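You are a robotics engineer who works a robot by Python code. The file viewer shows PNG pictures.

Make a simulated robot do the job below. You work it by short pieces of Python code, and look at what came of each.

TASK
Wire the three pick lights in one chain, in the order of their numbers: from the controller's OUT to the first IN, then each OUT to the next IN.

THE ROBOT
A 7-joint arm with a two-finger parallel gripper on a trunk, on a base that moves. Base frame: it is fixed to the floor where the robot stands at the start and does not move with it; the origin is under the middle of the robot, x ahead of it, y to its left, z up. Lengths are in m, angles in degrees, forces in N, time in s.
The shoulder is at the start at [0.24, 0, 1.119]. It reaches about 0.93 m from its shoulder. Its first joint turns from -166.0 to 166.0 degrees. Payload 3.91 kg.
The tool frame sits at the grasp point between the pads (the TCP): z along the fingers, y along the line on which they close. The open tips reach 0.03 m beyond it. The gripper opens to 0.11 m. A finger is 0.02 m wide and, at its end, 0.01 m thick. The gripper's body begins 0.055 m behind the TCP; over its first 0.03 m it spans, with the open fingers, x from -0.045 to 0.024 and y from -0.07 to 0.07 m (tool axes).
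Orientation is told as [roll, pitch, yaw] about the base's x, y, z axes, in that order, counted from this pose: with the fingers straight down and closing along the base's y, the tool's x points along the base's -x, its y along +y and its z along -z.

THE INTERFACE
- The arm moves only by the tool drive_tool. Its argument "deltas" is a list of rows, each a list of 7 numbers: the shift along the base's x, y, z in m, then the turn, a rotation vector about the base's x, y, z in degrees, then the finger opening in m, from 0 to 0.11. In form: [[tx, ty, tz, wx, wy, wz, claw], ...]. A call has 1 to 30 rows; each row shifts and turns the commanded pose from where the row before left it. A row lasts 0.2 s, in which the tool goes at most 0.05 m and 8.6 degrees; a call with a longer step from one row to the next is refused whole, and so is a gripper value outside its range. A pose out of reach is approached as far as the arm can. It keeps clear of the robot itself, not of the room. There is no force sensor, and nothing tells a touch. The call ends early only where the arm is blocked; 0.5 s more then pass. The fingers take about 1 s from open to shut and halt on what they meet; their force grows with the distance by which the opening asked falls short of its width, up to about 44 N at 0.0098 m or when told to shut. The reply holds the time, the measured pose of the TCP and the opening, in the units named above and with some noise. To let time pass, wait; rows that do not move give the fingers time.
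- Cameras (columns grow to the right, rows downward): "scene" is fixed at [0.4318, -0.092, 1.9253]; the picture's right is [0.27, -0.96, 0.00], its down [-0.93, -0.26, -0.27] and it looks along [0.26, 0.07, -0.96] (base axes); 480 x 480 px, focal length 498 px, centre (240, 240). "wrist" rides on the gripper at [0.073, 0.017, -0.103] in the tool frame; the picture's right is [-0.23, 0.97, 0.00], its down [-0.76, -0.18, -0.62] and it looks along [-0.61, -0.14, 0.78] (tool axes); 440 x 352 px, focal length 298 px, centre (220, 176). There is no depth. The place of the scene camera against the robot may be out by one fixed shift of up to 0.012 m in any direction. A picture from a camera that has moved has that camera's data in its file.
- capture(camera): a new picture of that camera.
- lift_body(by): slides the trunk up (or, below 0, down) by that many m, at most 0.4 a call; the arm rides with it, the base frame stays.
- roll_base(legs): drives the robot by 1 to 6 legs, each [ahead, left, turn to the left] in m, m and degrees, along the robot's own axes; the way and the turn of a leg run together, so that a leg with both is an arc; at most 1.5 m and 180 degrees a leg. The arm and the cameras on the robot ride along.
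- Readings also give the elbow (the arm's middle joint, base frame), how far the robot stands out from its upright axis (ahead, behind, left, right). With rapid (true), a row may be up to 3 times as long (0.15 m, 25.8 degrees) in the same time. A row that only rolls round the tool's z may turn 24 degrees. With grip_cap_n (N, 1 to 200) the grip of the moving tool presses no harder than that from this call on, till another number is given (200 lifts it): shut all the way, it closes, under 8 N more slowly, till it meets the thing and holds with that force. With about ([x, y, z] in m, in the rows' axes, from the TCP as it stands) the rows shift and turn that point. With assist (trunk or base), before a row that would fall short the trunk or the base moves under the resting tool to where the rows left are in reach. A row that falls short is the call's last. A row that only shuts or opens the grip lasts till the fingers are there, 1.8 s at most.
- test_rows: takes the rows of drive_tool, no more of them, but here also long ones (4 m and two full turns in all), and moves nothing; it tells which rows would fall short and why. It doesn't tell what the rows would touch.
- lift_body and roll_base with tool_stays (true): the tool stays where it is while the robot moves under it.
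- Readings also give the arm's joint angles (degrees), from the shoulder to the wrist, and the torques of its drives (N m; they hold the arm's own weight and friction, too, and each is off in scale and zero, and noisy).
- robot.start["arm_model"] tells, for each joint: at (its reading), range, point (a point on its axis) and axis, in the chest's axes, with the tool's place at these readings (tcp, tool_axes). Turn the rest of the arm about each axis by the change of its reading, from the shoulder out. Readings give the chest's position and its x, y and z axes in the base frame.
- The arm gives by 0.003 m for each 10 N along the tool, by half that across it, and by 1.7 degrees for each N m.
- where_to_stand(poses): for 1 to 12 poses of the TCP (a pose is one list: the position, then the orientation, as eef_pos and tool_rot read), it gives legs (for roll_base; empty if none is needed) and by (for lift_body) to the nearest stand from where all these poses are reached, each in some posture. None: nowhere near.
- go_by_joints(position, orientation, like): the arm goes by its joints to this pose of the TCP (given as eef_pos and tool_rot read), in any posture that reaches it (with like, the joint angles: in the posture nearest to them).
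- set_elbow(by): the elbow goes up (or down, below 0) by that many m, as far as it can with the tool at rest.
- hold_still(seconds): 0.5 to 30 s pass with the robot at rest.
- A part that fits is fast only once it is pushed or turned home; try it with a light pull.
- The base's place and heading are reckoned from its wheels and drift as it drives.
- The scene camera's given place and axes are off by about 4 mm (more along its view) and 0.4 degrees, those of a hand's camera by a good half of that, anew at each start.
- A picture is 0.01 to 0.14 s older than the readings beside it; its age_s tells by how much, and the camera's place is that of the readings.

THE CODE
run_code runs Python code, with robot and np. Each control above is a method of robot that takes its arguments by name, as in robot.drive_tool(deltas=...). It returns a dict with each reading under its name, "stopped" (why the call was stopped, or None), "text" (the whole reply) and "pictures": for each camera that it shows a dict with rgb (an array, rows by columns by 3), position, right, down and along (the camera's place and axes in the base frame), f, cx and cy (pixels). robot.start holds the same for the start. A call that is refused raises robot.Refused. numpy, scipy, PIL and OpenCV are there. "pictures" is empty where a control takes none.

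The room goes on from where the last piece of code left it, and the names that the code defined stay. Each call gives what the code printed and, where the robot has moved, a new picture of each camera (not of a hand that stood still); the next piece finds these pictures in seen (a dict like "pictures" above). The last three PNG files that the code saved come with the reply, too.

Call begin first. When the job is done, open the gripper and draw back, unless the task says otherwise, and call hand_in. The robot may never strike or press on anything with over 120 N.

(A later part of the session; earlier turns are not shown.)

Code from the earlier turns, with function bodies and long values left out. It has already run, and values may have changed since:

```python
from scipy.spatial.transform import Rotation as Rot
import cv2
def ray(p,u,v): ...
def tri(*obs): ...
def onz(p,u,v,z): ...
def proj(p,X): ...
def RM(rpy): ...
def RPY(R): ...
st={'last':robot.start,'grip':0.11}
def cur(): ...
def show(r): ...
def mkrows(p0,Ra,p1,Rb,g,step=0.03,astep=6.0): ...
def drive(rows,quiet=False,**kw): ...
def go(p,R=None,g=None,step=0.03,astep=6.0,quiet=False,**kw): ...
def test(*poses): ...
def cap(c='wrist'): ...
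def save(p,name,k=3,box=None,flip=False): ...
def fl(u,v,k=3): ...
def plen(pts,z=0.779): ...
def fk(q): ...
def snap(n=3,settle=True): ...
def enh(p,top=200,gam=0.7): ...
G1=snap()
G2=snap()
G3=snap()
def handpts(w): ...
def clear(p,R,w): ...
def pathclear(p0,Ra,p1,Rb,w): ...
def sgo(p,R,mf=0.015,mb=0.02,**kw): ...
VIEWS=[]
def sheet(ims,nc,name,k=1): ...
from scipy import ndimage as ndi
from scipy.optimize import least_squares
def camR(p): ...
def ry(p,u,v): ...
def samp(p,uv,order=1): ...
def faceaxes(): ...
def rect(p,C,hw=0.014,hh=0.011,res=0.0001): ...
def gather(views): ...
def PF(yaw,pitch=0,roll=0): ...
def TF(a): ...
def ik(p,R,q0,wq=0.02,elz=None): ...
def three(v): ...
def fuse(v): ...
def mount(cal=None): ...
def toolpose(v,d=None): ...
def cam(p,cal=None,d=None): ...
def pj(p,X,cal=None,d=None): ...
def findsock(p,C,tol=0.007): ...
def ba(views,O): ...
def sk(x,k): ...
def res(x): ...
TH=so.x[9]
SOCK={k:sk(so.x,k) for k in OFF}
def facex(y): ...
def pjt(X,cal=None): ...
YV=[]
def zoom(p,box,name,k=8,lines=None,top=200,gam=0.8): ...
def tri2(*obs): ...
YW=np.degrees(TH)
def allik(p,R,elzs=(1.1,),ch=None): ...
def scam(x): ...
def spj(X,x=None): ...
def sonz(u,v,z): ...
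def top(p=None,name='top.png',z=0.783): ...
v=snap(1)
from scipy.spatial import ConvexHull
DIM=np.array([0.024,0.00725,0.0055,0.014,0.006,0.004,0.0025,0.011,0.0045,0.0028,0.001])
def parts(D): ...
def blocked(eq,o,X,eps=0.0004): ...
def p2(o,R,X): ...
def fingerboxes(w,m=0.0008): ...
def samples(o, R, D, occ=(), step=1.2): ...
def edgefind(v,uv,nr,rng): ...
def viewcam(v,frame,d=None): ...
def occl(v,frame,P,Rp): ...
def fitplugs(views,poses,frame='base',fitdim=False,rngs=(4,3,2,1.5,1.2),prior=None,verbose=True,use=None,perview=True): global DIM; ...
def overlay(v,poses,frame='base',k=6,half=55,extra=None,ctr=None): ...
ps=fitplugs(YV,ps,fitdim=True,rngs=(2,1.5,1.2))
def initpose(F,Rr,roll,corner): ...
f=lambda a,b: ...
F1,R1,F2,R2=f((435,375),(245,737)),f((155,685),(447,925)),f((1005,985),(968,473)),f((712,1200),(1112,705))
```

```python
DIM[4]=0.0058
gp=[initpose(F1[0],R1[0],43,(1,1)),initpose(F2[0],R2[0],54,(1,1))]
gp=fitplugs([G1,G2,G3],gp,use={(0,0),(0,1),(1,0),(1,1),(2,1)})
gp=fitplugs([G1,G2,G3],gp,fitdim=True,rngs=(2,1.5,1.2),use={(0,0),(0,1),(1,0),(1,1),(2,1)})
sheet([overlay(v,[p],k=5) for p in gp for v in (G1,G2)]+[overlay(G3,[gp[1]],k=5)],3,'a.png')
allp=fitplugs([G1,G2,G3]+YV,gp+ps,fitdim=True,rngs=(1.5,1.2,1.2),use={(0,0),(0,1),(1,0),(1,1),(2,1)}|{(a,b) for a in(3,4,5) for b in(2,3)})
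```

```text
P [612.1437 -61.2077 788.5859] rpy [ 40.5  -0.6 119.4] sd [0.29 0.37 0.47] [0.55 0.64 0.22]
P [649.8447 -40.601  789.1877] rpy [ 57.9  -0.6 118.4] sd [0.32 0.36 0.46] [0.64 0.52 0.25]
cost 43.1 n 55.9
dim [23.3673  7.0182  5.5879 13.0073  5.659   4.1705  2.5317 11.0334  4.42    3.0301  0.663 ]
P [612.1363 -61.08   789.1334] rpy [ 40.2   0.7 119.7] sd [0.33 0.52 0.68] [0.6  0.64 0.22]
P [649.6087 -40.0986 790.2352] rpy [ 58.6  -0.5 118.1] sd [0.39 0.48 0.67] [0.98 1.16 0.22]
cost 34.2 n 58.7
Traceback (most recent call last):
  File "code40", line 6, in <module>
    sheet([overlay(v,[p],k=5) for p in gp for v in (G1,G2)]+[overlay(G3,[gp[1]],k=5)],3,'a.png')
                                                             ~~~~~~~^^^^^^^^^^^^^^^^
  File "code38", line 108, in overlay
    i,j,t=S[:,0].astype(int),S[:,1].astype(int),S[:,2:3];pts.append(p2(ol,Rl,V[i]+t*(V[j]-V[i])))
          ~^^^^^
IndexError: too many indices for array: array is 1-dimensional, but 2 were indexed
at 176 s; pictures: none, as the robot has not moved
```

```python
print(pj(G3,gp[0][0]),pj(G3,gp[1][0]))
U={(0,0),(0,1),(1,0),(1,1),(2,0)}
gp=fitplugs([G1,G2,G3],gp,use=U)
allp=fitplugs([G1,G2,G3]+YV,gp+ps,fitdim=True,rngs=(1.5,1.2,1.2),use=U|{(a,b) for a in(3,4,5) for b in(2,3)})
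gp=allp[:2];ps=allp[2:]
sheet([overlay(v,[p],k=5) for p in gp for v in (G1,G2)]+[overlay(G3,[gp[0]],k=5)],3,'a.png')
```

```text
[ 24.0054 176.6748] [ 83.8868 213.6835]
P [612.0645 -61.1726 789.0316] rpy [ 40.2   0.6 119.7] sd [0.26 0.33 0.4 ] [0.45 0.52 0.17]
P [649.5173 -40.1054 790.1247] rpy [ 58.6  -0.5 118.2] sd [0.3  0.33 0.41] [0.55 0.45 0.2 ]
cost 37.0 n 68.4
dim [23.3411  6.9561  5.6478 13.0649  5.6774  3.8897  2.347  11.0403  4.5693  3.0787  0.5389]
P [612.1529 -61.1518 788.905 ] rpy [ 40.5   0.5 119.2] sd [0.27 0.4  0.5 ] [0.5  0.58 0.19]
P [649.5481 -40.2662 789.7233] rpy [ 58.5  -0.1 118.5] sd [0.34 0.38 0.52] [0.59 0.53 0.24]
P [780.6377 474.8112 787.7468] rpy [89.2 -0.5 93.7] sd [0.24 0.25 0.7 ] [0.67 0.41 0.13]
P [740.7368 471.8883 786.7529] rpy [89.8  1.6 93.9] sd [0.31 0.25 0.69] [0.67 0.44 0.22]
cost 114.2 n 194.6
at 176 s; pictures: a.png
```

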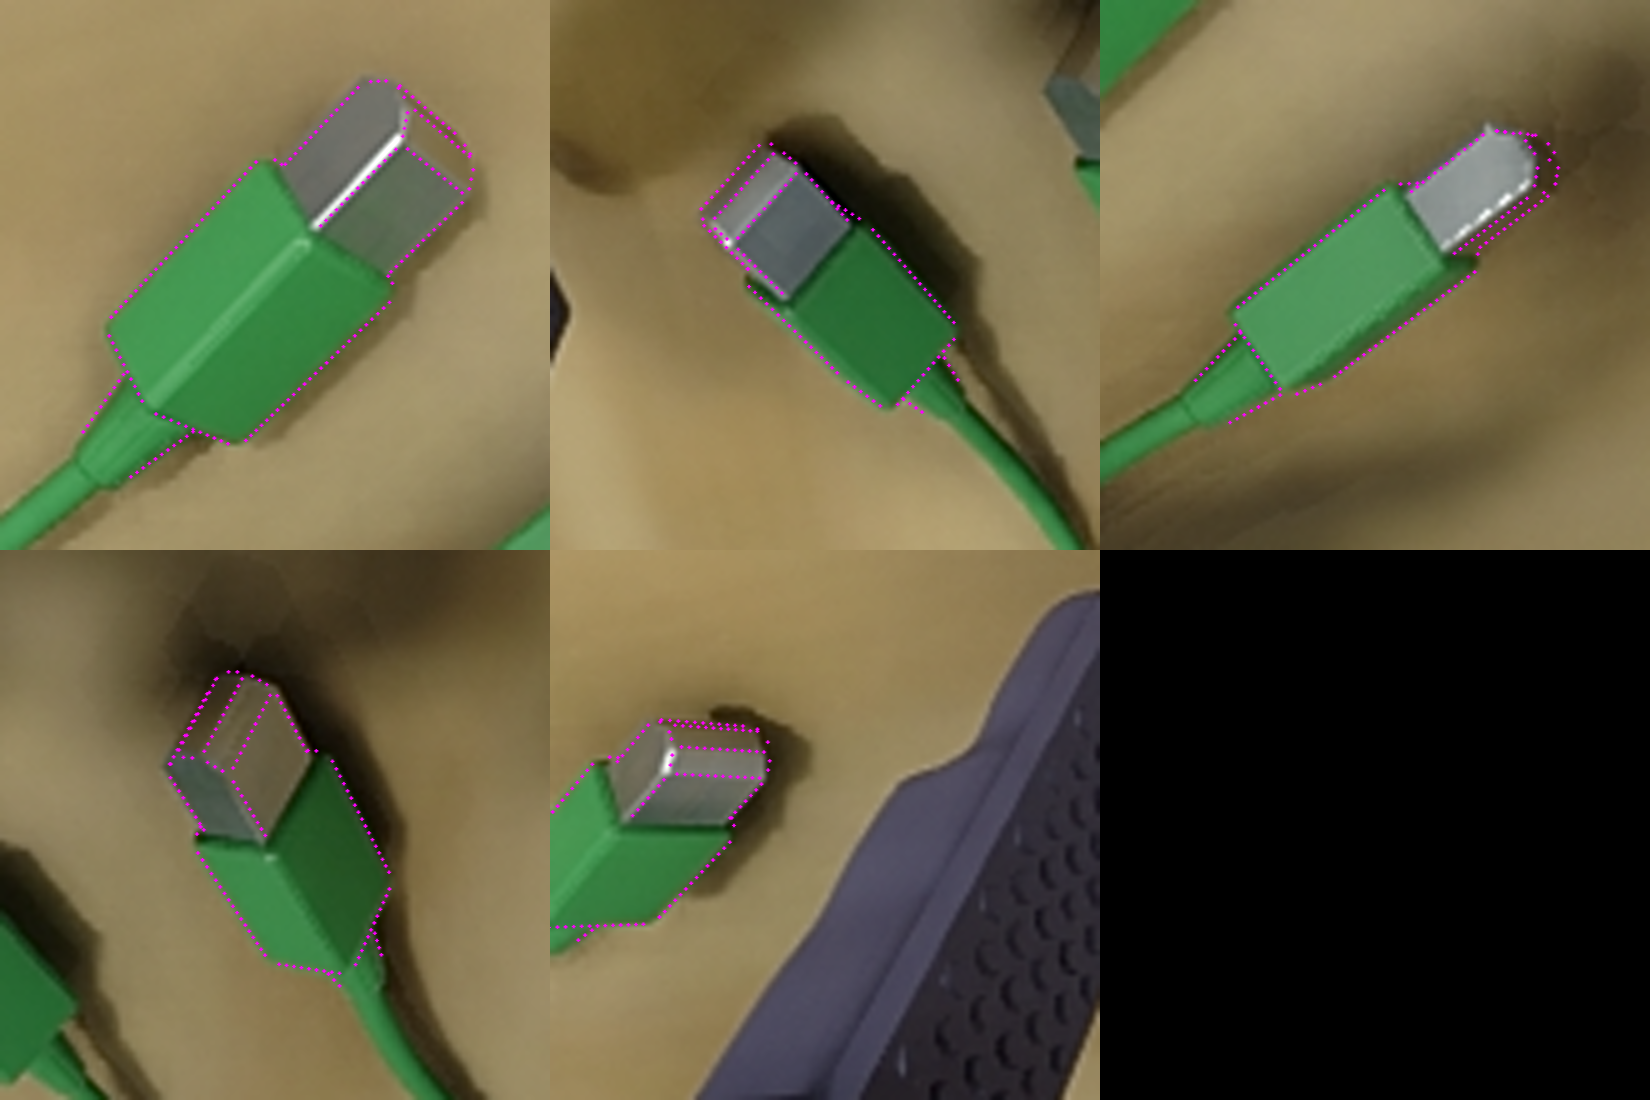

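```python
DIM=np.array([23.4,7.0,5.6,13.05,5.75,3.95,2.35,12.0,4.5,2.85,0.6])/1000;ZT=0.780
def grasppose(P,e1,a=48,roll=0,back=0.0025,gap=0.001):
    yaw=np.degrees(np.arctan2(e1[1],e1[0]));G=PF(yaw,0,roll);R=G@TF(a);ar=np.radians(a)
    p=P+G[:,0]*(-back-0.01*np.cos(ar)-0.03*np.sin(ar))
    return p,G,R
def grasp_at(P,e1,a=48,roll=0,w=0.02,back=0.0025,gap=0.001):
    p,G,R=grasppose(P,e1,a,roll,back)
    H,nf=handpts(w);low=(H[:nf]@R.T)[:,2].min()
    h=(ZT+gap-low-p[2])/G[2,2]
    return p+G[:,2]*h,R,G
P,Rp=ps[0]
gpos,gR,G=grasp_at(P,Rp[:,0]);print(gpos)
sgo([0.66,0.45,0.92],PF(130)@TF(25),g=0.03,quiet=True)
sgo(gpos+[0,0,0.04],gR)
v1=snap()
sgo(gpos+[0,0,0.018],gR,step=0.01)
v2=snap()
pp=fitplugs([v1,v2]+YV,[ps[0]])
sheet([overlay(v,pp) for v in (v1,v2)],2,'a.png')
```

```text
[0.7827 0.4434 0.8085]
t 180.7 pos [0.7826, 0.4442, 0.8469] rot [0.0, 47.7, -86.8] w 0.0294 stop None
   q [-58.9, 90.1, 114.3, 66.7, -52.6, -81.6, 67.7] tau [0.16, 21.78, -8.63, -1.71, 0.66, -0.35, 0.03] elbow [0.4519, 0.2892, 1.1122] chest [0.1402, -0.0011, 1.127]
t 182.2 pos [0.7825, 0.4443, 0.8267] rot [0.1, 47.7, -86.2] w 0.0294 stop None
   q [-58.1, 88.1, 114.8, 64.6, -51.5, -80.8, 67.0] tau [-0.49, 21.63, -8.02, -1.59, 0.79, -0.2, -0.01] elbow [0.4552, 0.2865, 1.1001] chest [0.1404, -0.0011, 1.127]
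P [780.8029 474.8139 787.8745] rpy [89.4  0.2 93.7] sd [0.18 0.2  0.44] [0.62 0.28 0.11]
cost 59.9 n 102.6
at 183 s; pictures: scene, wrist, a.png
```

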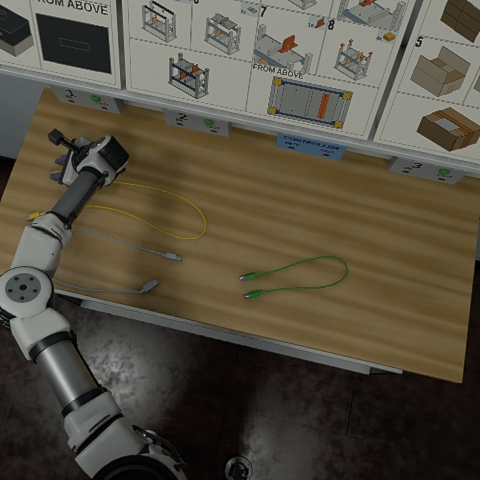

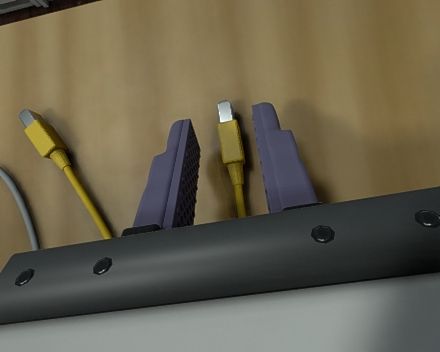

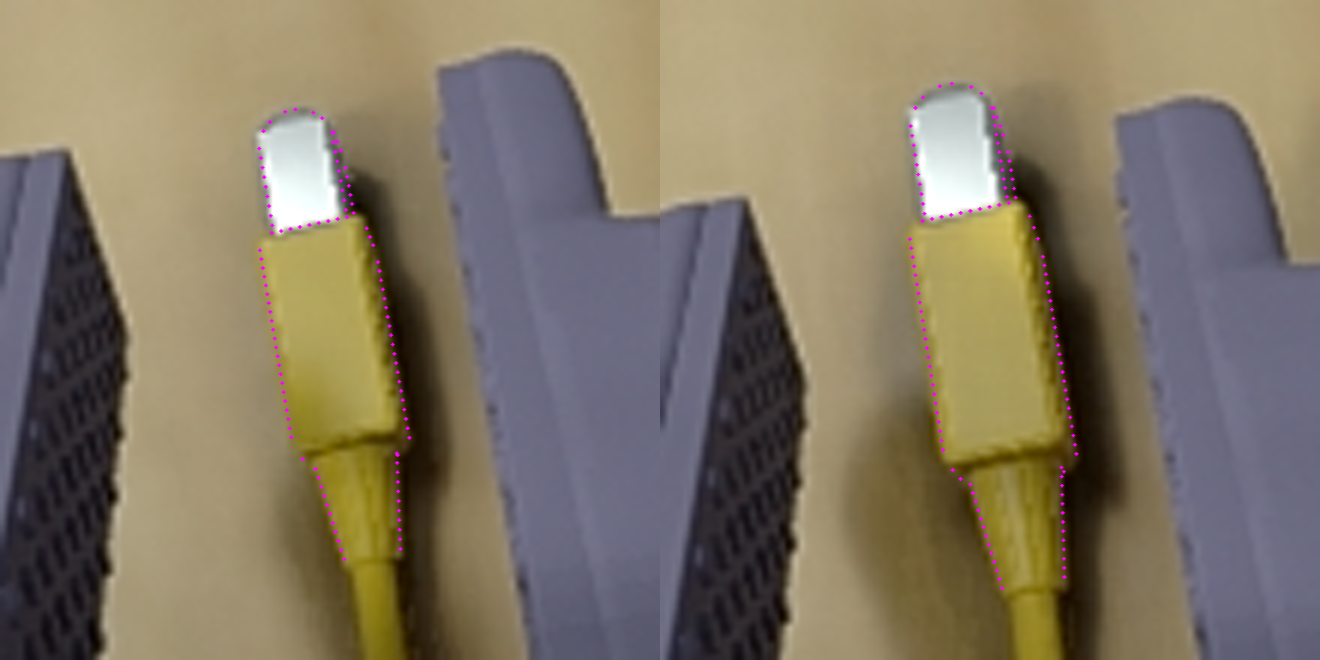

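```python
def rel(v,p,R,step=0.006,astep=2,quiet=True,**kw):
    tp,tR=toolpose(v);return drive(mkrows(tp,tR,p,R,st['grip'],step,astep),quiet,**kw)
def err(v,p,R):
    tp,tR=toolpose(v);print('err mm',((tp-p)*1000).round(2),'deg',Rot.from_matrix(tR@R.T).as_rotvec(degrees=True).round(2))
P,Rp=pp[0];gpos,gR,G=grasp_at(P,Rp[:,0]);err(v2,gpos,gR)
rel(v2,gpos+[0,0,0.001],gR);v3=snap()
pp=fitplugs([v1,v2,v3]+YV,pp);err(v3,gpos,gR);print(v3['tau'])
rel(v3,gpos,gR);v4=snap()
pp=fitplugs([v1,v2,v3,v4]+YV,pp);err(v4,gpos,gR);print(v4['tau'])
sheet([overlay(v,pp) for v in (v3,v4)],2,'a.png')
```

```text
err mm [-1.04  1.27 17.92] deg [-0.25 -0.09  0.07]
P [780.8392 474.7588 787.5857] rpy [89.1  1.1 93.7] sd [0.17 0.19 0.41] [0.64 0.26 0.1 ]
cost 79.9 n 131.6
err mm [ 0.45 -0.11  0.69] deg [0.17 0.07 0.1 ]
[0.31, 21.89, -7.61, -1.26, 0.66, -0.39, 0.01]
P [780.7953 474.6532 787.2536] rpy [89.   2.  93.7] sd [0.16 0.18 0.38] [0.63 0.23 0.09]
cost 97.5 n 160.4
err mm [ 0.48 -0.29 -0.36] deg [0.12 0.12 0.1 ]
[0.26, 21.18, -7.56, -1.91, 0.7, -0.39, 0.07]
at 185 s; pictures: scene, wrist, a.png
```

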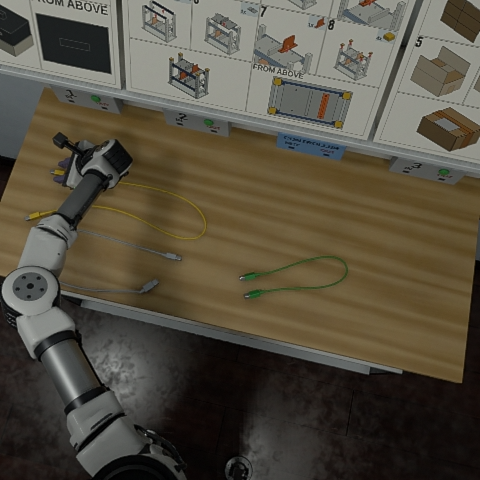

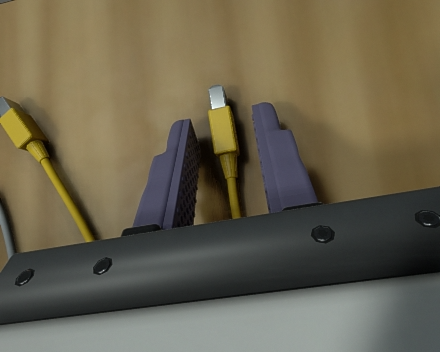

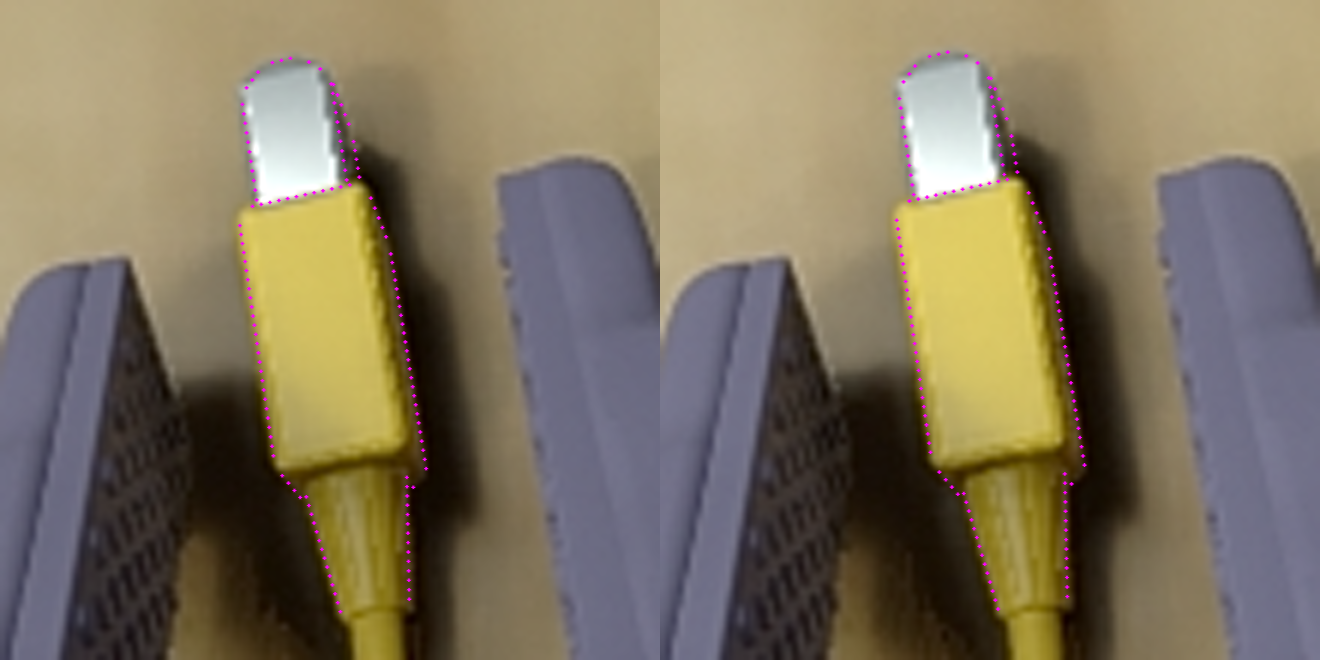

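```python
def flatprior(z=0.7873,pitchsd=0.3,zsd=0.0003):
    return lambda ps:np.concatenate([[(P[2]-z)/zsd,np.degrees(R[2,0])/pitchsd] for P,R in ps])
pp=fitplugs([v1,v2,v3,v4]+YV,pp,prior=flatprior(),rngs=(1.5,1.2))
tp,tR=toolpose(v4);H0=(tR.T@(pp[0][0]-tp),tR.T@pp[0][1]);print(H0[0]*1000)
def close():
    st['grip']=0.0
    drive([[0,0,0,0,0,0,0.0]],quiet=True,grip_cap_n=12)
    drive([[0,0,0,0,0,0,0.0]]*3,grip_cap_n=200)
close();v5=snap()
drive([[0,0,0.01,0,0,0,0.0]]*4);v6=snap()
def inhand(v,H,a=48,sd_depth=0.0004,sd_pitch=1.0,rngs=(3,2,1.5,1.2)):
    T=TF(a).T  # grasp frame axes in tool coordinates (columns)
    def pr(ps):
        P,R=ps[0];rv=Rot.from_matrix(R@H[1].T).as_rotvec(degrees=True)
        return np.array([(P-H[0])@T[:,2]/sd_depth,rv[1]/sd_pitch,rv@T[:,0]/1.5])
    h=fitplugs([v],[H],'tool',prior=pr,verbose=False,rngs=rngs)[0]
    P,R=h;print('in hand (grasp axes) P',(T.T@P*1000).round(2),'tip',(T.T@(P+R[:,0]*DIM[3])*1000).round(2),'rpy',Rot.from_matrix(T.T@R).as_euler('xyz',degrees=True).round(2))
    return h
h4=inhand(v4,H0);h5=inhand(v5,H0);h6=inhand(v6,H0)
sheet([overlay(v,[h],'tool') for v,h in((v5,h5),(v6,h6))],2,'a.png')
```

```text
P [780.8004 474.7314 787.4658] rpy [89.1  0.2 93.6] sd [0.16 0.17 0.23] [0.26 0.21 0.09]
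cost 99.5 n 160.1
[ 5.808  -0.3868 37.4045]
t 187.9 pos [0.7832, 0.4432, 0.8081] rot [-0.1, 48.2, -86.3] w 0.0106 stop None
   q [-57.0, 86.2, 115.4, 62.8, -50.3, -80.1, 66.3] tau [0.02, 21.75, -7.25, -1.43, 0.78, -0.36, 0.05] elbow [0.4605, 0.2823, 1.0877] chest [0.1403, -0.0011, 1.127]
t 189.7 pos [0.7839, 0.4408, 0.849] rot [-0.1, 48.2, -86.3] w 0.0106 stop None
   q [-58.7, 89.6, 113.1, 66.5, -51.6, -83.0, 67.7] tau [0.11, 20.6, -7.8, -1.15, 0.82, -0.33, 0.01] elbow [0.4551, 0.2927, 1.1101] chest [0.1404, -0.0011, 1.127]
in hand (grasp axes) P [ 31.58   0.37 -20.65] tip [ 44.63   0.33 -20.86] rpy [88.84  0.89 -0.16]
in hand (grasp axes) P [ 31.64   0.51 -20.72] tip [ 44.68   0.76 -20.82] rpy [90.7   0.42  1.07]
in hand (grasp axes) P [ 31.65   0.22 -20.74] tip [ 44.69   0.56 -20.84] rpy [89.65  0.44  1.45]
at 190 s; pictures: scene, wrist, a.png
```

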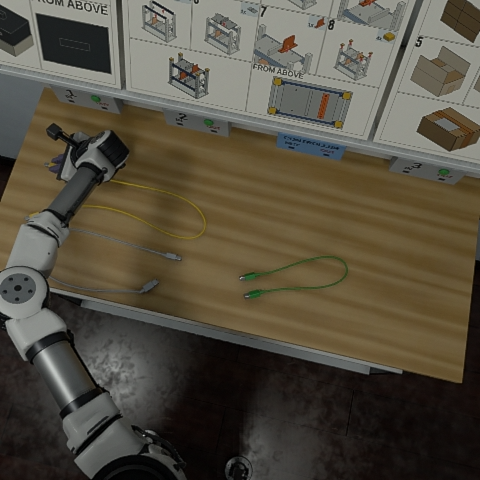

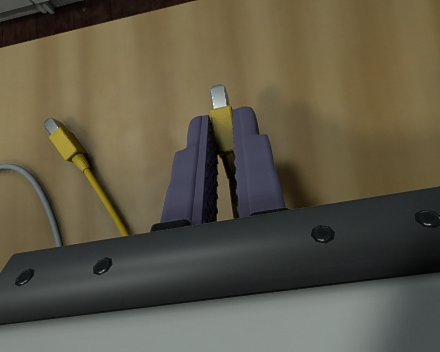

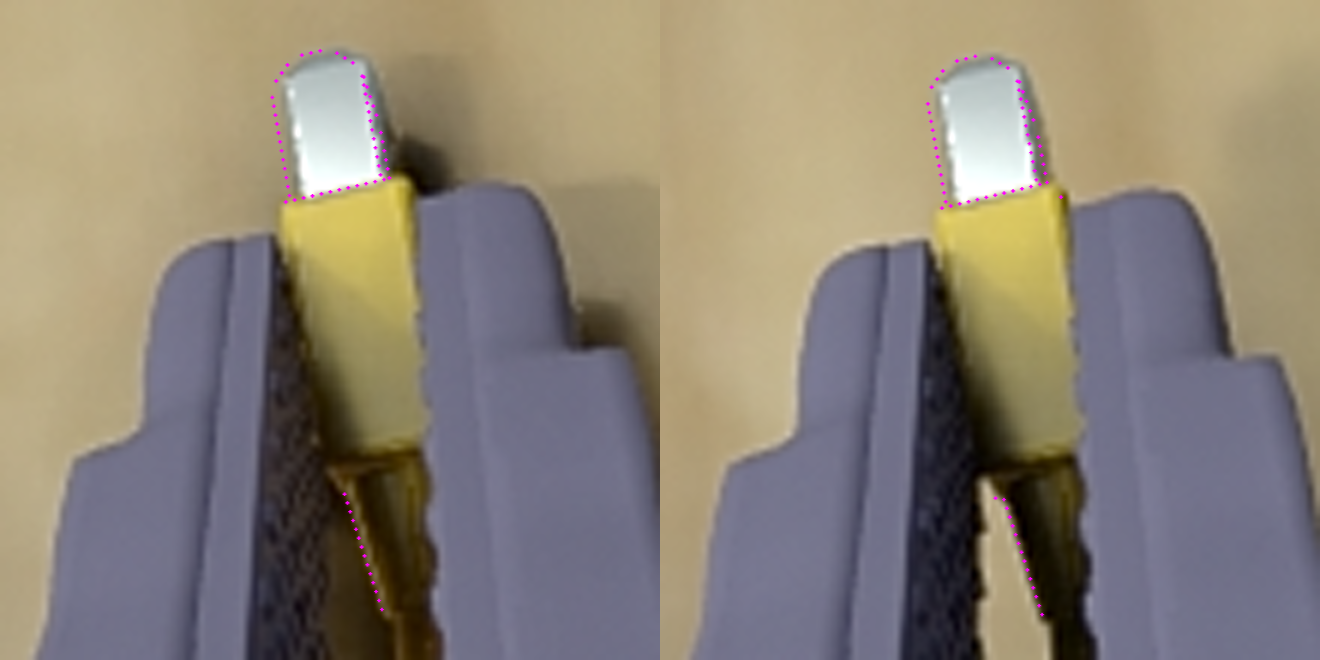

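```python
A=48;HH=H0
W=[([0.80,0.35,0.90],PF(70)@TF(A)),([0.83,0.15,0.90],PF(35,0,10)@TF(A)),([0.86,-0.03,0.90],PF(10,0,45)@TF(A)),([0.875,-0.17,0.90],PF(YW,0,90)@TF(A))]
test(*W)
for p,R in W[:3]: sgo(p,R,step=0.02,astep=4)
top()
```

```text
every row is in reach
t 191.8 pos [0.7994, 0.3526, 0.9005] rot [0.3, 48.2, -109.5] w 0.0106 stop None
   q [-64.9, 96.7, 110.1, 90.6, -47.8, -79.1, 72.5] tau [0.41, 18.55, -9.5, -1.9, 0.63, -0.4, -0.03] elbow [0.419, 0.3113, 1.1583] chest [0.1403, -0.0012, 1.127]
t 194.4 pos [0.8306, 0.148, 0.9004] rot [-14.7, 46.6, -156.1] w 0.0106 stop None
   q [-54.3, 100.4, 110.8, 106.1, -44.8, -77.0, 84.5] tau [-0.56, 17.09, -9.75, -0.5, 0.8, -0.21, -0.02] elbow [0.4741, 0.2705, 1.1706] chest [0.14, -0.0002, 1.1187]
t 197.0 pos [0.8604, -0.029, 0.9018] rot [-56.5, 31.6, 151.6] w 0.0106 stop None
   q [-24.4, 103.7, 121.4, 98.5, -44.6, -89.8, 106.4] tau [-0.47, 18.89, -8.27, -1.91, 0.82, -0.57, -0.06] elbow [0.5733, 0.1189, 1.1819] chest [0.1407, -0.0003, 1.1172]
at 197 s; pictures: scene, wrist, top.png
```

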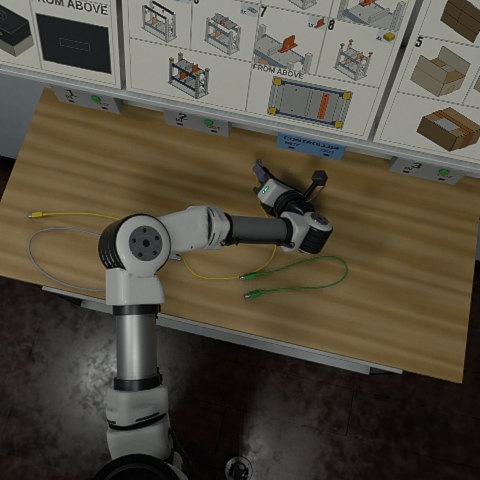

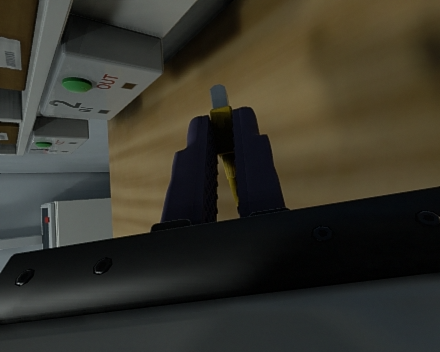

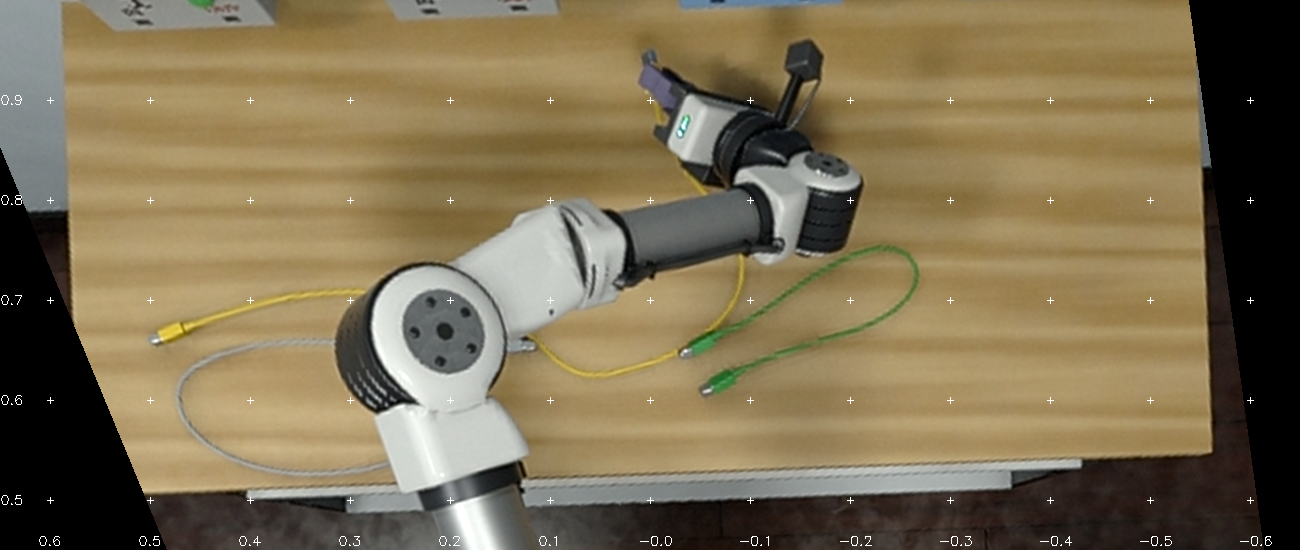

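```python
def inhand(v,H,a=48,sd_depth=0.0004,sd_pitch=1.0,rngs=(2,1.5,1.2),quiet=False):
    T=TF(a).T
    def pr(ps):
        P,R=ps[0];rv=Rot.from_matrix(R@H[1].T).as_rotvec(degrees=True)
        return np.array([(P-H[0])@T[:,2]/sd_depth,rv[1]/sd_pitch,rv@T[:,0]/0.5,rv@T[:,2]/0.4,P[1]/0.0002])
    h=fitplugs([v],[H],'tool',prior=pr,verbose=False,rngs=rngs)[0]
    P,R=h
    if not quiet: print('in hand (grasp axes) P',(T.T@P*1000).round(2),'tip',(T.T@(P+R[:,0]*DIM[3])*1000).round(2),'rpy',Rot.from_matrix(T.T@R).as_euler('xyz',degrees=True).round(2))
    return h
T48=TF(48).T
HH=(T48@np.array([0.0316,0,-0.0207]),T48@PF(0,0.3,90))
def sockframe(): return PF(np.degrees(TH))
def inspose(k,H,gap,side=0,up=0,yaw=0):
    # tool pose that puts the nose tip 'gap' before socket k
    F=sockframe();best=None
    for roll in(0,180):
        Rp=F@PF(yaw,0,roll);R=Rp@H[1].T
        sc=-R[1,0]+R[2,0]
        if best is None or sc>best[0]: best=(sc,Rp,R)
    _,Rp,R=best
    tip=SOCK[k]+F@np.array([-gap,side,up])
    return tip-Rp[:,0]*DIM[3]-R@H[0],R
p,R=inspose('cout',HH,0.02);print(p,RPY(R),clear(p,R,0.011),clear(*inspose('cout',HH,-0.013),0.011))
test((p,R),inspose('cout',HH,-0.018))
sgo(p,R,step=0.015,astep=4)
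v=snap();h=inhand(v,HH);save(enh(v),'a.png',3);top()
```

```text
[ 0.8836 -0.172   0.8937] [-90.       0.     133.8345] (np.float64(0.035731293357207705), np.float64(0.04371311790280186)) (np.float64(0.0027083814004089657), np.float64(0.03394918321347162))
every row is in reach
t 199.9 pos [0.8837, -0.1718, 0.893] rot [-90.0, 0.2, 133.9] w 0.0106 stop None
   q [7.7, 94.0, 137.5, 70.1, -38.9, -104.9, 136.2] tau [-0.94, 22.08, -5.27, -3.25, 0.83, -0.72, -0.04] elbow [0.5924, -0.0699, 1.1188] chest [0.1404, -0.0008, 1.1221]
in hand (grasp axes) P [ 31.25  -0.26 -20.79] tip [ 44.3   -0.29 -20.79] rpy [90.11  0.03 -0.12]
at 200 s; pictures: scene, wrist, a.png, top.png
```

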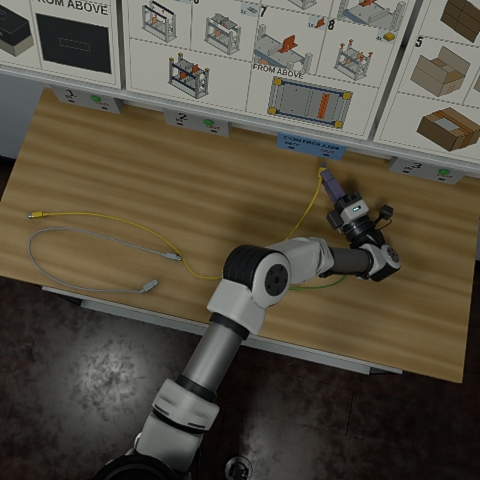

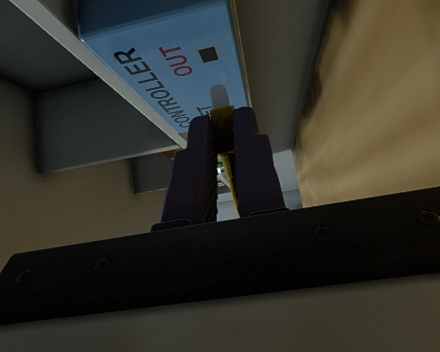

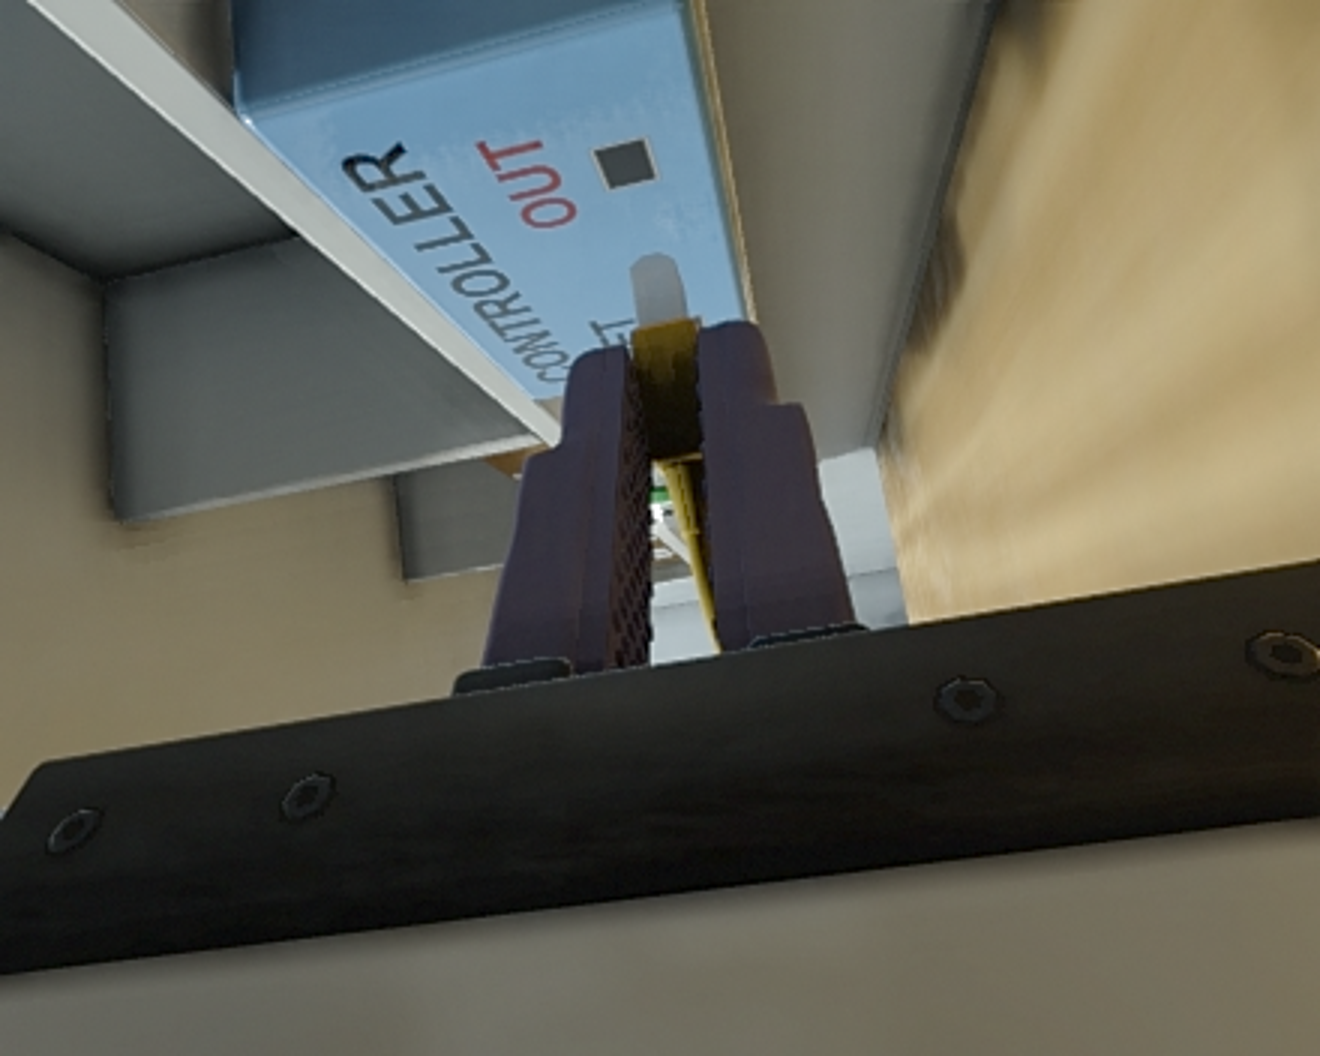

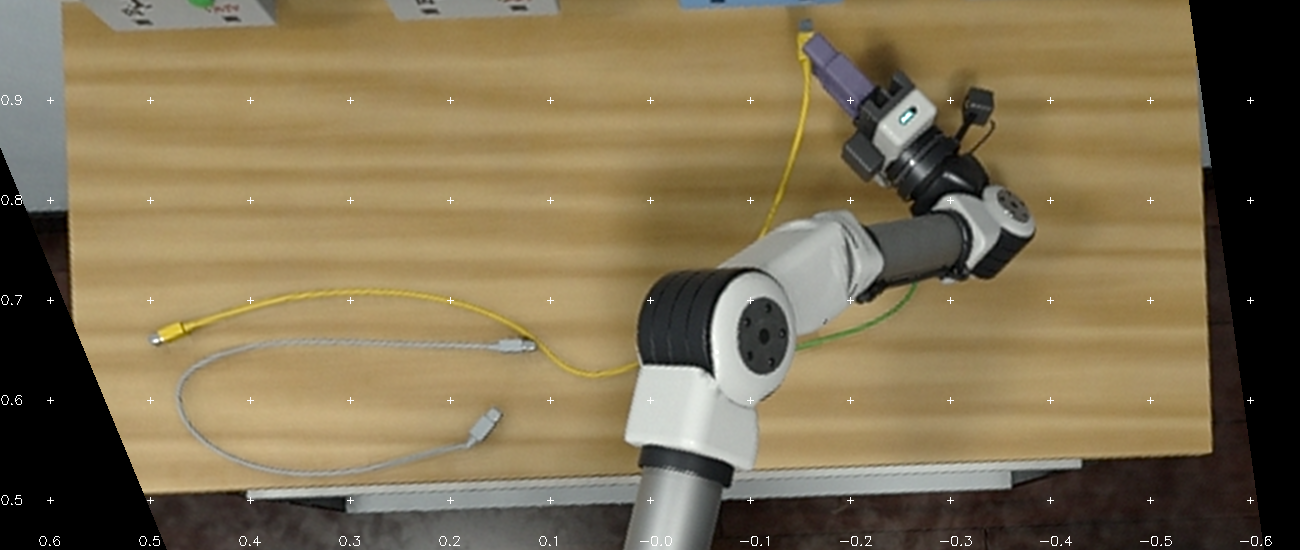

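```python
O=gather(VIEWS)
def refine_pts(v,Xs,uvs,sig=0.1,ps=0.0004,rs=0.0007):
    f=lambda d:np.r_[((pj(v,Xs,None,d)-uvs)/np.reshape(sig,(-1,1))).ravel(),d/np.array([ps]*3+[rs]*3)]
    so=least_squares(f,v.get('d',np.zeros(6)),x_scale=0.001);v['d']=so.x;return so
for i,v_ in enumerate(VIEWS):
    oo=[o for o in O if o[0]==i]
    if oo: refine_pts(v_,np.array([SOCK[o[1]] for o in oo]),np.array([o[2] for o in oo]))
RES=0.0002
GA=np.arange(-0.072,0.0721,RES);GB=np.arange(0.060,-0.0161,-RES)
def facegrid(m):
    n,l,u=faceaxes();C=(SOCK[MODS[m][0]]+SOCK[MODS[m][1]])/2
    return C-GA[None,:,None]*l+GB[:,None,None]*u
MODS={'1':('1in','1out'),'2':('2in','2out'),'c':('net','cout'),'3':('3in','3out')}
MODOF={k:m for m in MODS for k in MODS[m]}
TV={'1':6,'2':0,'c':9,'3':12}
TPL={m:samp(VIEWS[TV[m]],pj(VIEWS[TV[m]],facegrid(m)),3) for m in MODS}
ims=[np.clip(TPL[m]*1.6,0,255).astype(np.uint8) for m in MODS]+[np.clip(samp(v,pj(v,facegrid('c')),3)*1.6,0,255).astype(np.uint8)]
sheet(ims,2,'a.png')
```

```text
at 200 s; pictures: a.png
```

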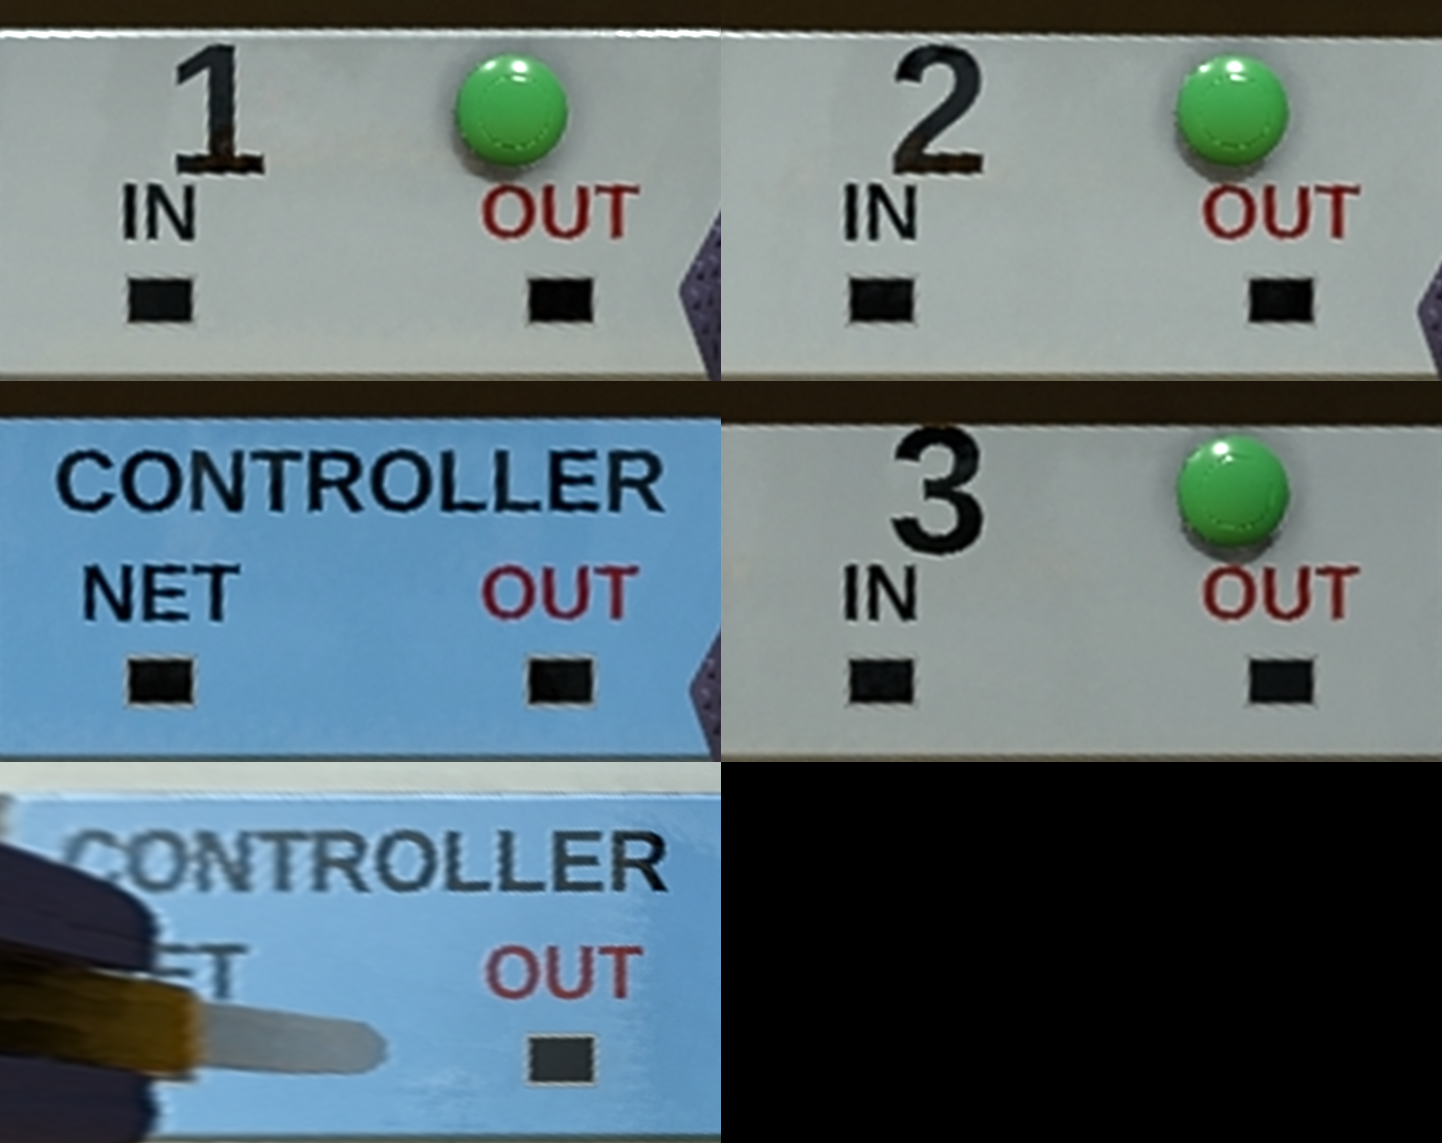

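```python
PL={'sI':(115,205,265,335),'sO':(515,605,265,335),'IN':(112,205,180,247),'OUT':(472,648,183,247),'num':(160,280,44,178)}
PC={'sI':(115,205,265,335),'sO':(515,605,265,335),'NET':(72,248,178,247),'OUT':(472,648,178,247),'CON':(50,245,62,140),'TRO':(245,432,62,140),'LLER':(432,672,62,140)}
DTX=0.0
def match(v,m,S=22,mincc=0.8,skip=()):
    Xg=facegrid(m);im=samp(v,pj(v,Xg),3)[...,1].astype(np.float32);T=TPL[m][...,1].astype(np.float32)
    im=np.pad(im,S,mode='edge');T=cv2.GaussianBlur(T,(0,0),1.5);out=[]
    for k,(c0,c1,r0,r1) in (PC if m=='c' else PL).items():
        if k in skip: continue
        uv=pj(v,Xg[[r0,r0,r1,r1],[c0,c1,c0,c1]])
        if uv.min()<1 or uv[:,0].max()>438 or uv[:,1].max()>240: continue
        cc=cv2.matchTemplate(im[r0:r1+2*S,c0:c1+2*S],T[r0:r1,c0:c1],cv2.TM_CCOEFF_NORMED)
        i,j=np.unravel_index(cc.argmax(),cc.shape)
        if cc[i,j]<(0.9 if k[0]=='s' else mincc) or min(i,j)==0 or max(i,j)==2*S: continue
        pk=lambda a,b,c:0.5*(a-c)/(a-2*b+c)
        di=i+pk(*cc[i-1:i+2,j])-S;dj=j+pk(*cc[i,j-1:j+2])-S
        X=Xg[(r0+r1)//2,(c0+c1)//2];n,l,u=faceaxes()
        out.append((k,X,pj(v,X-dj*RES*l-di*RES*u),cc[i,j],dj*RES*1000,-di*RES*1000))
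    return out
def locate(v,m,skip=(),verbose=False,**kw):
    n,l,u=faceaxes()
    for it in range(2):
        M=match(v,m,skip=skip,S=22 if it==0 else 10)
        if not M: print('no match');return None
        so=refine_pts(v,np.array([x[1]+(n*DTX if x[0][0]!='s' else 0) for x in M]),np.array([x[2] for x in M]),sig=0.12,**kw)
    if verbose: print([(x[0],round(float(x[3]),2)) for x in M],'res',(so.fun[:-6]*0.12).round(2),'d',(so.x[:3]*1000).round(2))
    return so
import copy
tests=[(v,'c')]+[(VIEWS[15+i],m) for i,m in enumerate('ccc3322222'+'11')]
for DTX in(-0.0002,0,0.0001,0.0002,0.0003,0.0004):
    cs=[]
    for vv,m in tests:
        so=locate(dict(vv),m);cs.append(2*so.cost if so else 0)
    print(DTX,np.round(cs,1),round(sum(cs),1))
```

```text
-0.0002 [48.7 55.3 21.4 38.9 55.9  9.9 60.   9.6 29.2 42.7 27.3 51.4  1.1] 451.6
0 [22.7 19.9  9.7 14.1 20.7  3.  24.5  2.9 10.8 17.2  9.1 19.8  1.1] 175.6
0.0001 [14.   9.3  6.   6.6  9.9  1.1 11.9  1.1  5.3  9.5  4.9  9.6  1.1] 90.3
0.0002 [7.4 3.1 3.9 2.8 3.3 0.4 6.6 0.4 2.2 4.7 1.7 4.6 1.1] 42.2
0.0003 [3.5 2.  3.2 2.6 1.8 0.7 4.9 0.7 1.6 3.2 1.3 4.3 1.1] 31.0
0.0004 [2.2 5.4 3.9 5.6 4.6 2.1 6.4 2.  4.5 4.9 3.3 7.8 1.1] 53.9
at 200 s; pictures: none, as the robot has not moved
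```

```python
DTX=0.00028
def state(k,H,v=None,skip=(),pr=True):
    v=v or snap();so=locate(v,MODOF[k],skip=skip)
    tp,tR=toolpose(v);F=sockframe();Rp=tR@H[1]
    tip=F.T@(tp+tR@H[0]+Rp[:,0]*DIM[3]-SOCK[k]);e=Rot.from_matrix(F.T@Rp).as_euler('xyz',degrees=True);e[0]=(e[0]+90)%180-90
    v['tip']=tip
    if pr: print('tip in/left/up',(tip*1000).round(2),'rpy',e.round(2),'d',(v.get('d',np.zeros(6))[:3]*1000).round(2),'chi',round(2*so.cost,1) if so else None,'tau',v['tau'],'w',v['w'])
    return v
def sockover(v,k,H,kk=8,half=40):
    n,l,u=faceaxes();C=SOCK[k];B=[C+a*0.0064*l+b*0.0044*u for a,b in[(-1,-1),(1,-1),(1,1),(-1,1),(-1,-1)]]
    return overlay(v,[H],'tool',k=kk,half=half,extra=[pj(v,np.array(B))],ctr=np.array([220,100]))
K='cout';HH=(T48@np.array([0.0314,-0.0001,-0.0207]),T48@PF(0,0.3,90))
v=state(K,HH,v)
for gap in(0.008,0.004,0.002):
    rel(v,*inspose(K,HH,gap),step=0.004);v=state(K,HH)
h=inhand(v,HH)
sheet([sockover(v,K,HH),zoom(v,(180,60,260,140),None,8,top=140)],2,'a.png')
```

```text
tip in/left/up [-21.03   0.21  -2.12] rpy [-0.14 -0.03 -0.01] d [-0.23 -0.06 -0.5 ] chi 4.1 tau [-0.26, 21.99, -5.56, -3.35, 0.82, -0.79, 0.01] w 0.0106
tip in/left/up [-7.   -0.15 -0.65] rpy [-0.17 -0.08 -0.05] d [-0.5  -0.07  0.31] chi 3.7 tau [0.42, 21.28, -5.7, -3.19, 0.82, -0.72, 0.02] w 0.0106
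tip in/left/up [-3.91  0.87  0.29] rpy [ 0.31  0.1  -0.02] d [-0.31 -0.04  0.38] chi 3.1 tau [-0.21, 21.39, -6.14, -3.17, 0.79, -0.78, -0.09] w 0.0106
tip in/left/up [-2.72 -1.41  0.19] rpy [-0.25 -0.03 -0.03] d [-0.33  0.29  0.47] chi 6.1 tau [0.25, 21.42, -5.89, -3.57, 0.75, -0.74, 0.03] w 0.0106
in hand (grasp axes) P [ 31.27  -0.29 -20.79] tip [ 44.32  -0.33 -20.75] rpy [90.14 -0.18 -0.17]
at 204 s; pictures: scene, wrist, a.png
```

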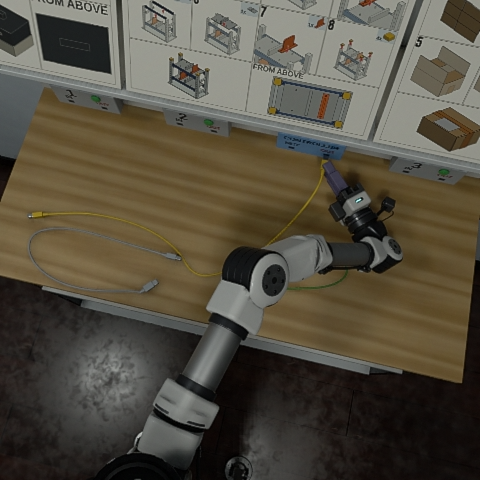

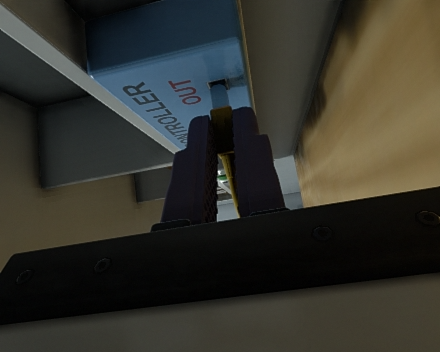

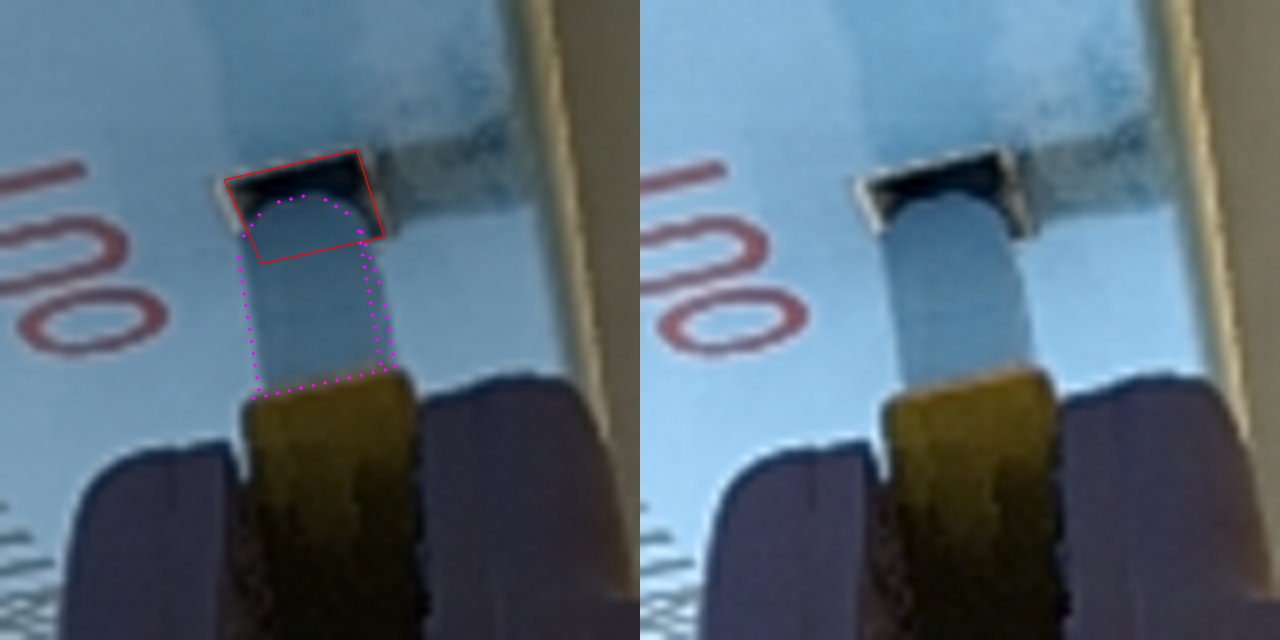

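```python
def shift(d,n=1):
    d=sockframe()@(np.array(d,float)/1000)
    return drive([[*map(float,d/n),0,0,0,st['grip']]]*n,quiet=True)
for d in([0,0.7,0],[0,0.5,0],[0,0.3,0],[0.5,0,0],[0.5,0,0]):
    t0=v['tip'];shift(d);v=state(K,HH);print('   asked',d,'got',((v['tip']-t0)*1000).round(2),v['q'],v['chest'])
```

```text
tip in/left/up [-1.82  0.52  0.13] rpy [-0.26 -0.07  0.03] d [-0.16 -0.14  1.  ] chi 7.6 tau [-0.01, 21.4, -6.09, -3.34, 0.83, -0.71, -0.01] w 0.0106
   asked [0, 0.7, 0] got [ 0.9   1.93 -0.06] [7.0, 93.8, 135.4, 67.0, -36.7, -103.1, 139.6] [0.1404, -0.0008, 1.1088]
tip in/left/up [-2.22  1.15  0.03] rpy [-0.21 -0.06 -0.02] d [-0.22  0.16  0.45] chi 3.2 tau [0.07, 21.53, -6.15, -3.6, 0.76, -0.77, 0.07] w 0.0106
   asked [0, 0.5, 0] got [-0.4   0.63 -0.09] [6.9, 93.9, 135.4, 67.3, -36.7, -103.2, 139.6] [0.1404, -0.0008, 1.1088]
tip in/left/up [-2.23  1.14  0.  ] rpy [-0.21 -0.06 -0.02] d [-0.2   0.15  0.41] chi 3.0 tau [-0.41, 21.3, -5.96, -4.04, 0.82, -0.78, -0.03] w 0.0106
   asked [0, 0.3, 0] got [-0.01 -0.   -0.03] [6.9, 93.9, 135.4, 67.3, -36.7, -103.2, 139.6] [0.1404, -0.0008, 1.1088]
tip in/left/up [-2.12  1.37  1.03] rpy [-0.23 -0.03  0.  ] d [-0.36  0.09  0.39] chi 3.8 tau [-0.49, 21.86, -6.12, -3.27, 0.86, -0.8, -0.02] w 0.0106
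   asked [0.5, 0, 0] got [0.11 0.23 1.03] [6.8, 94.0, 135.3, 67.4, -36.7, -103.2, 139.6] [0.1404, -0.0008, 1.1088]
tip in/left/up [-1.03  1.79  1.04] rpy [-0.17 -0.07  0.03] d [-0.04 -0.1   0.62] chi 2.7 tau [0.7, 21.94, -5.71, -3.28, 0.77, -0.76, -0.11] w 0.0106
   asked [0.5, 0, 0] got [1.09 0.42 0.  ] [6.8, 93.9, 135.4, 67.1, -36.7, -103.1, 139.7] [0.1404, -0.0008, 1.1088]
at 209 s; pictures: scene, wrist
```

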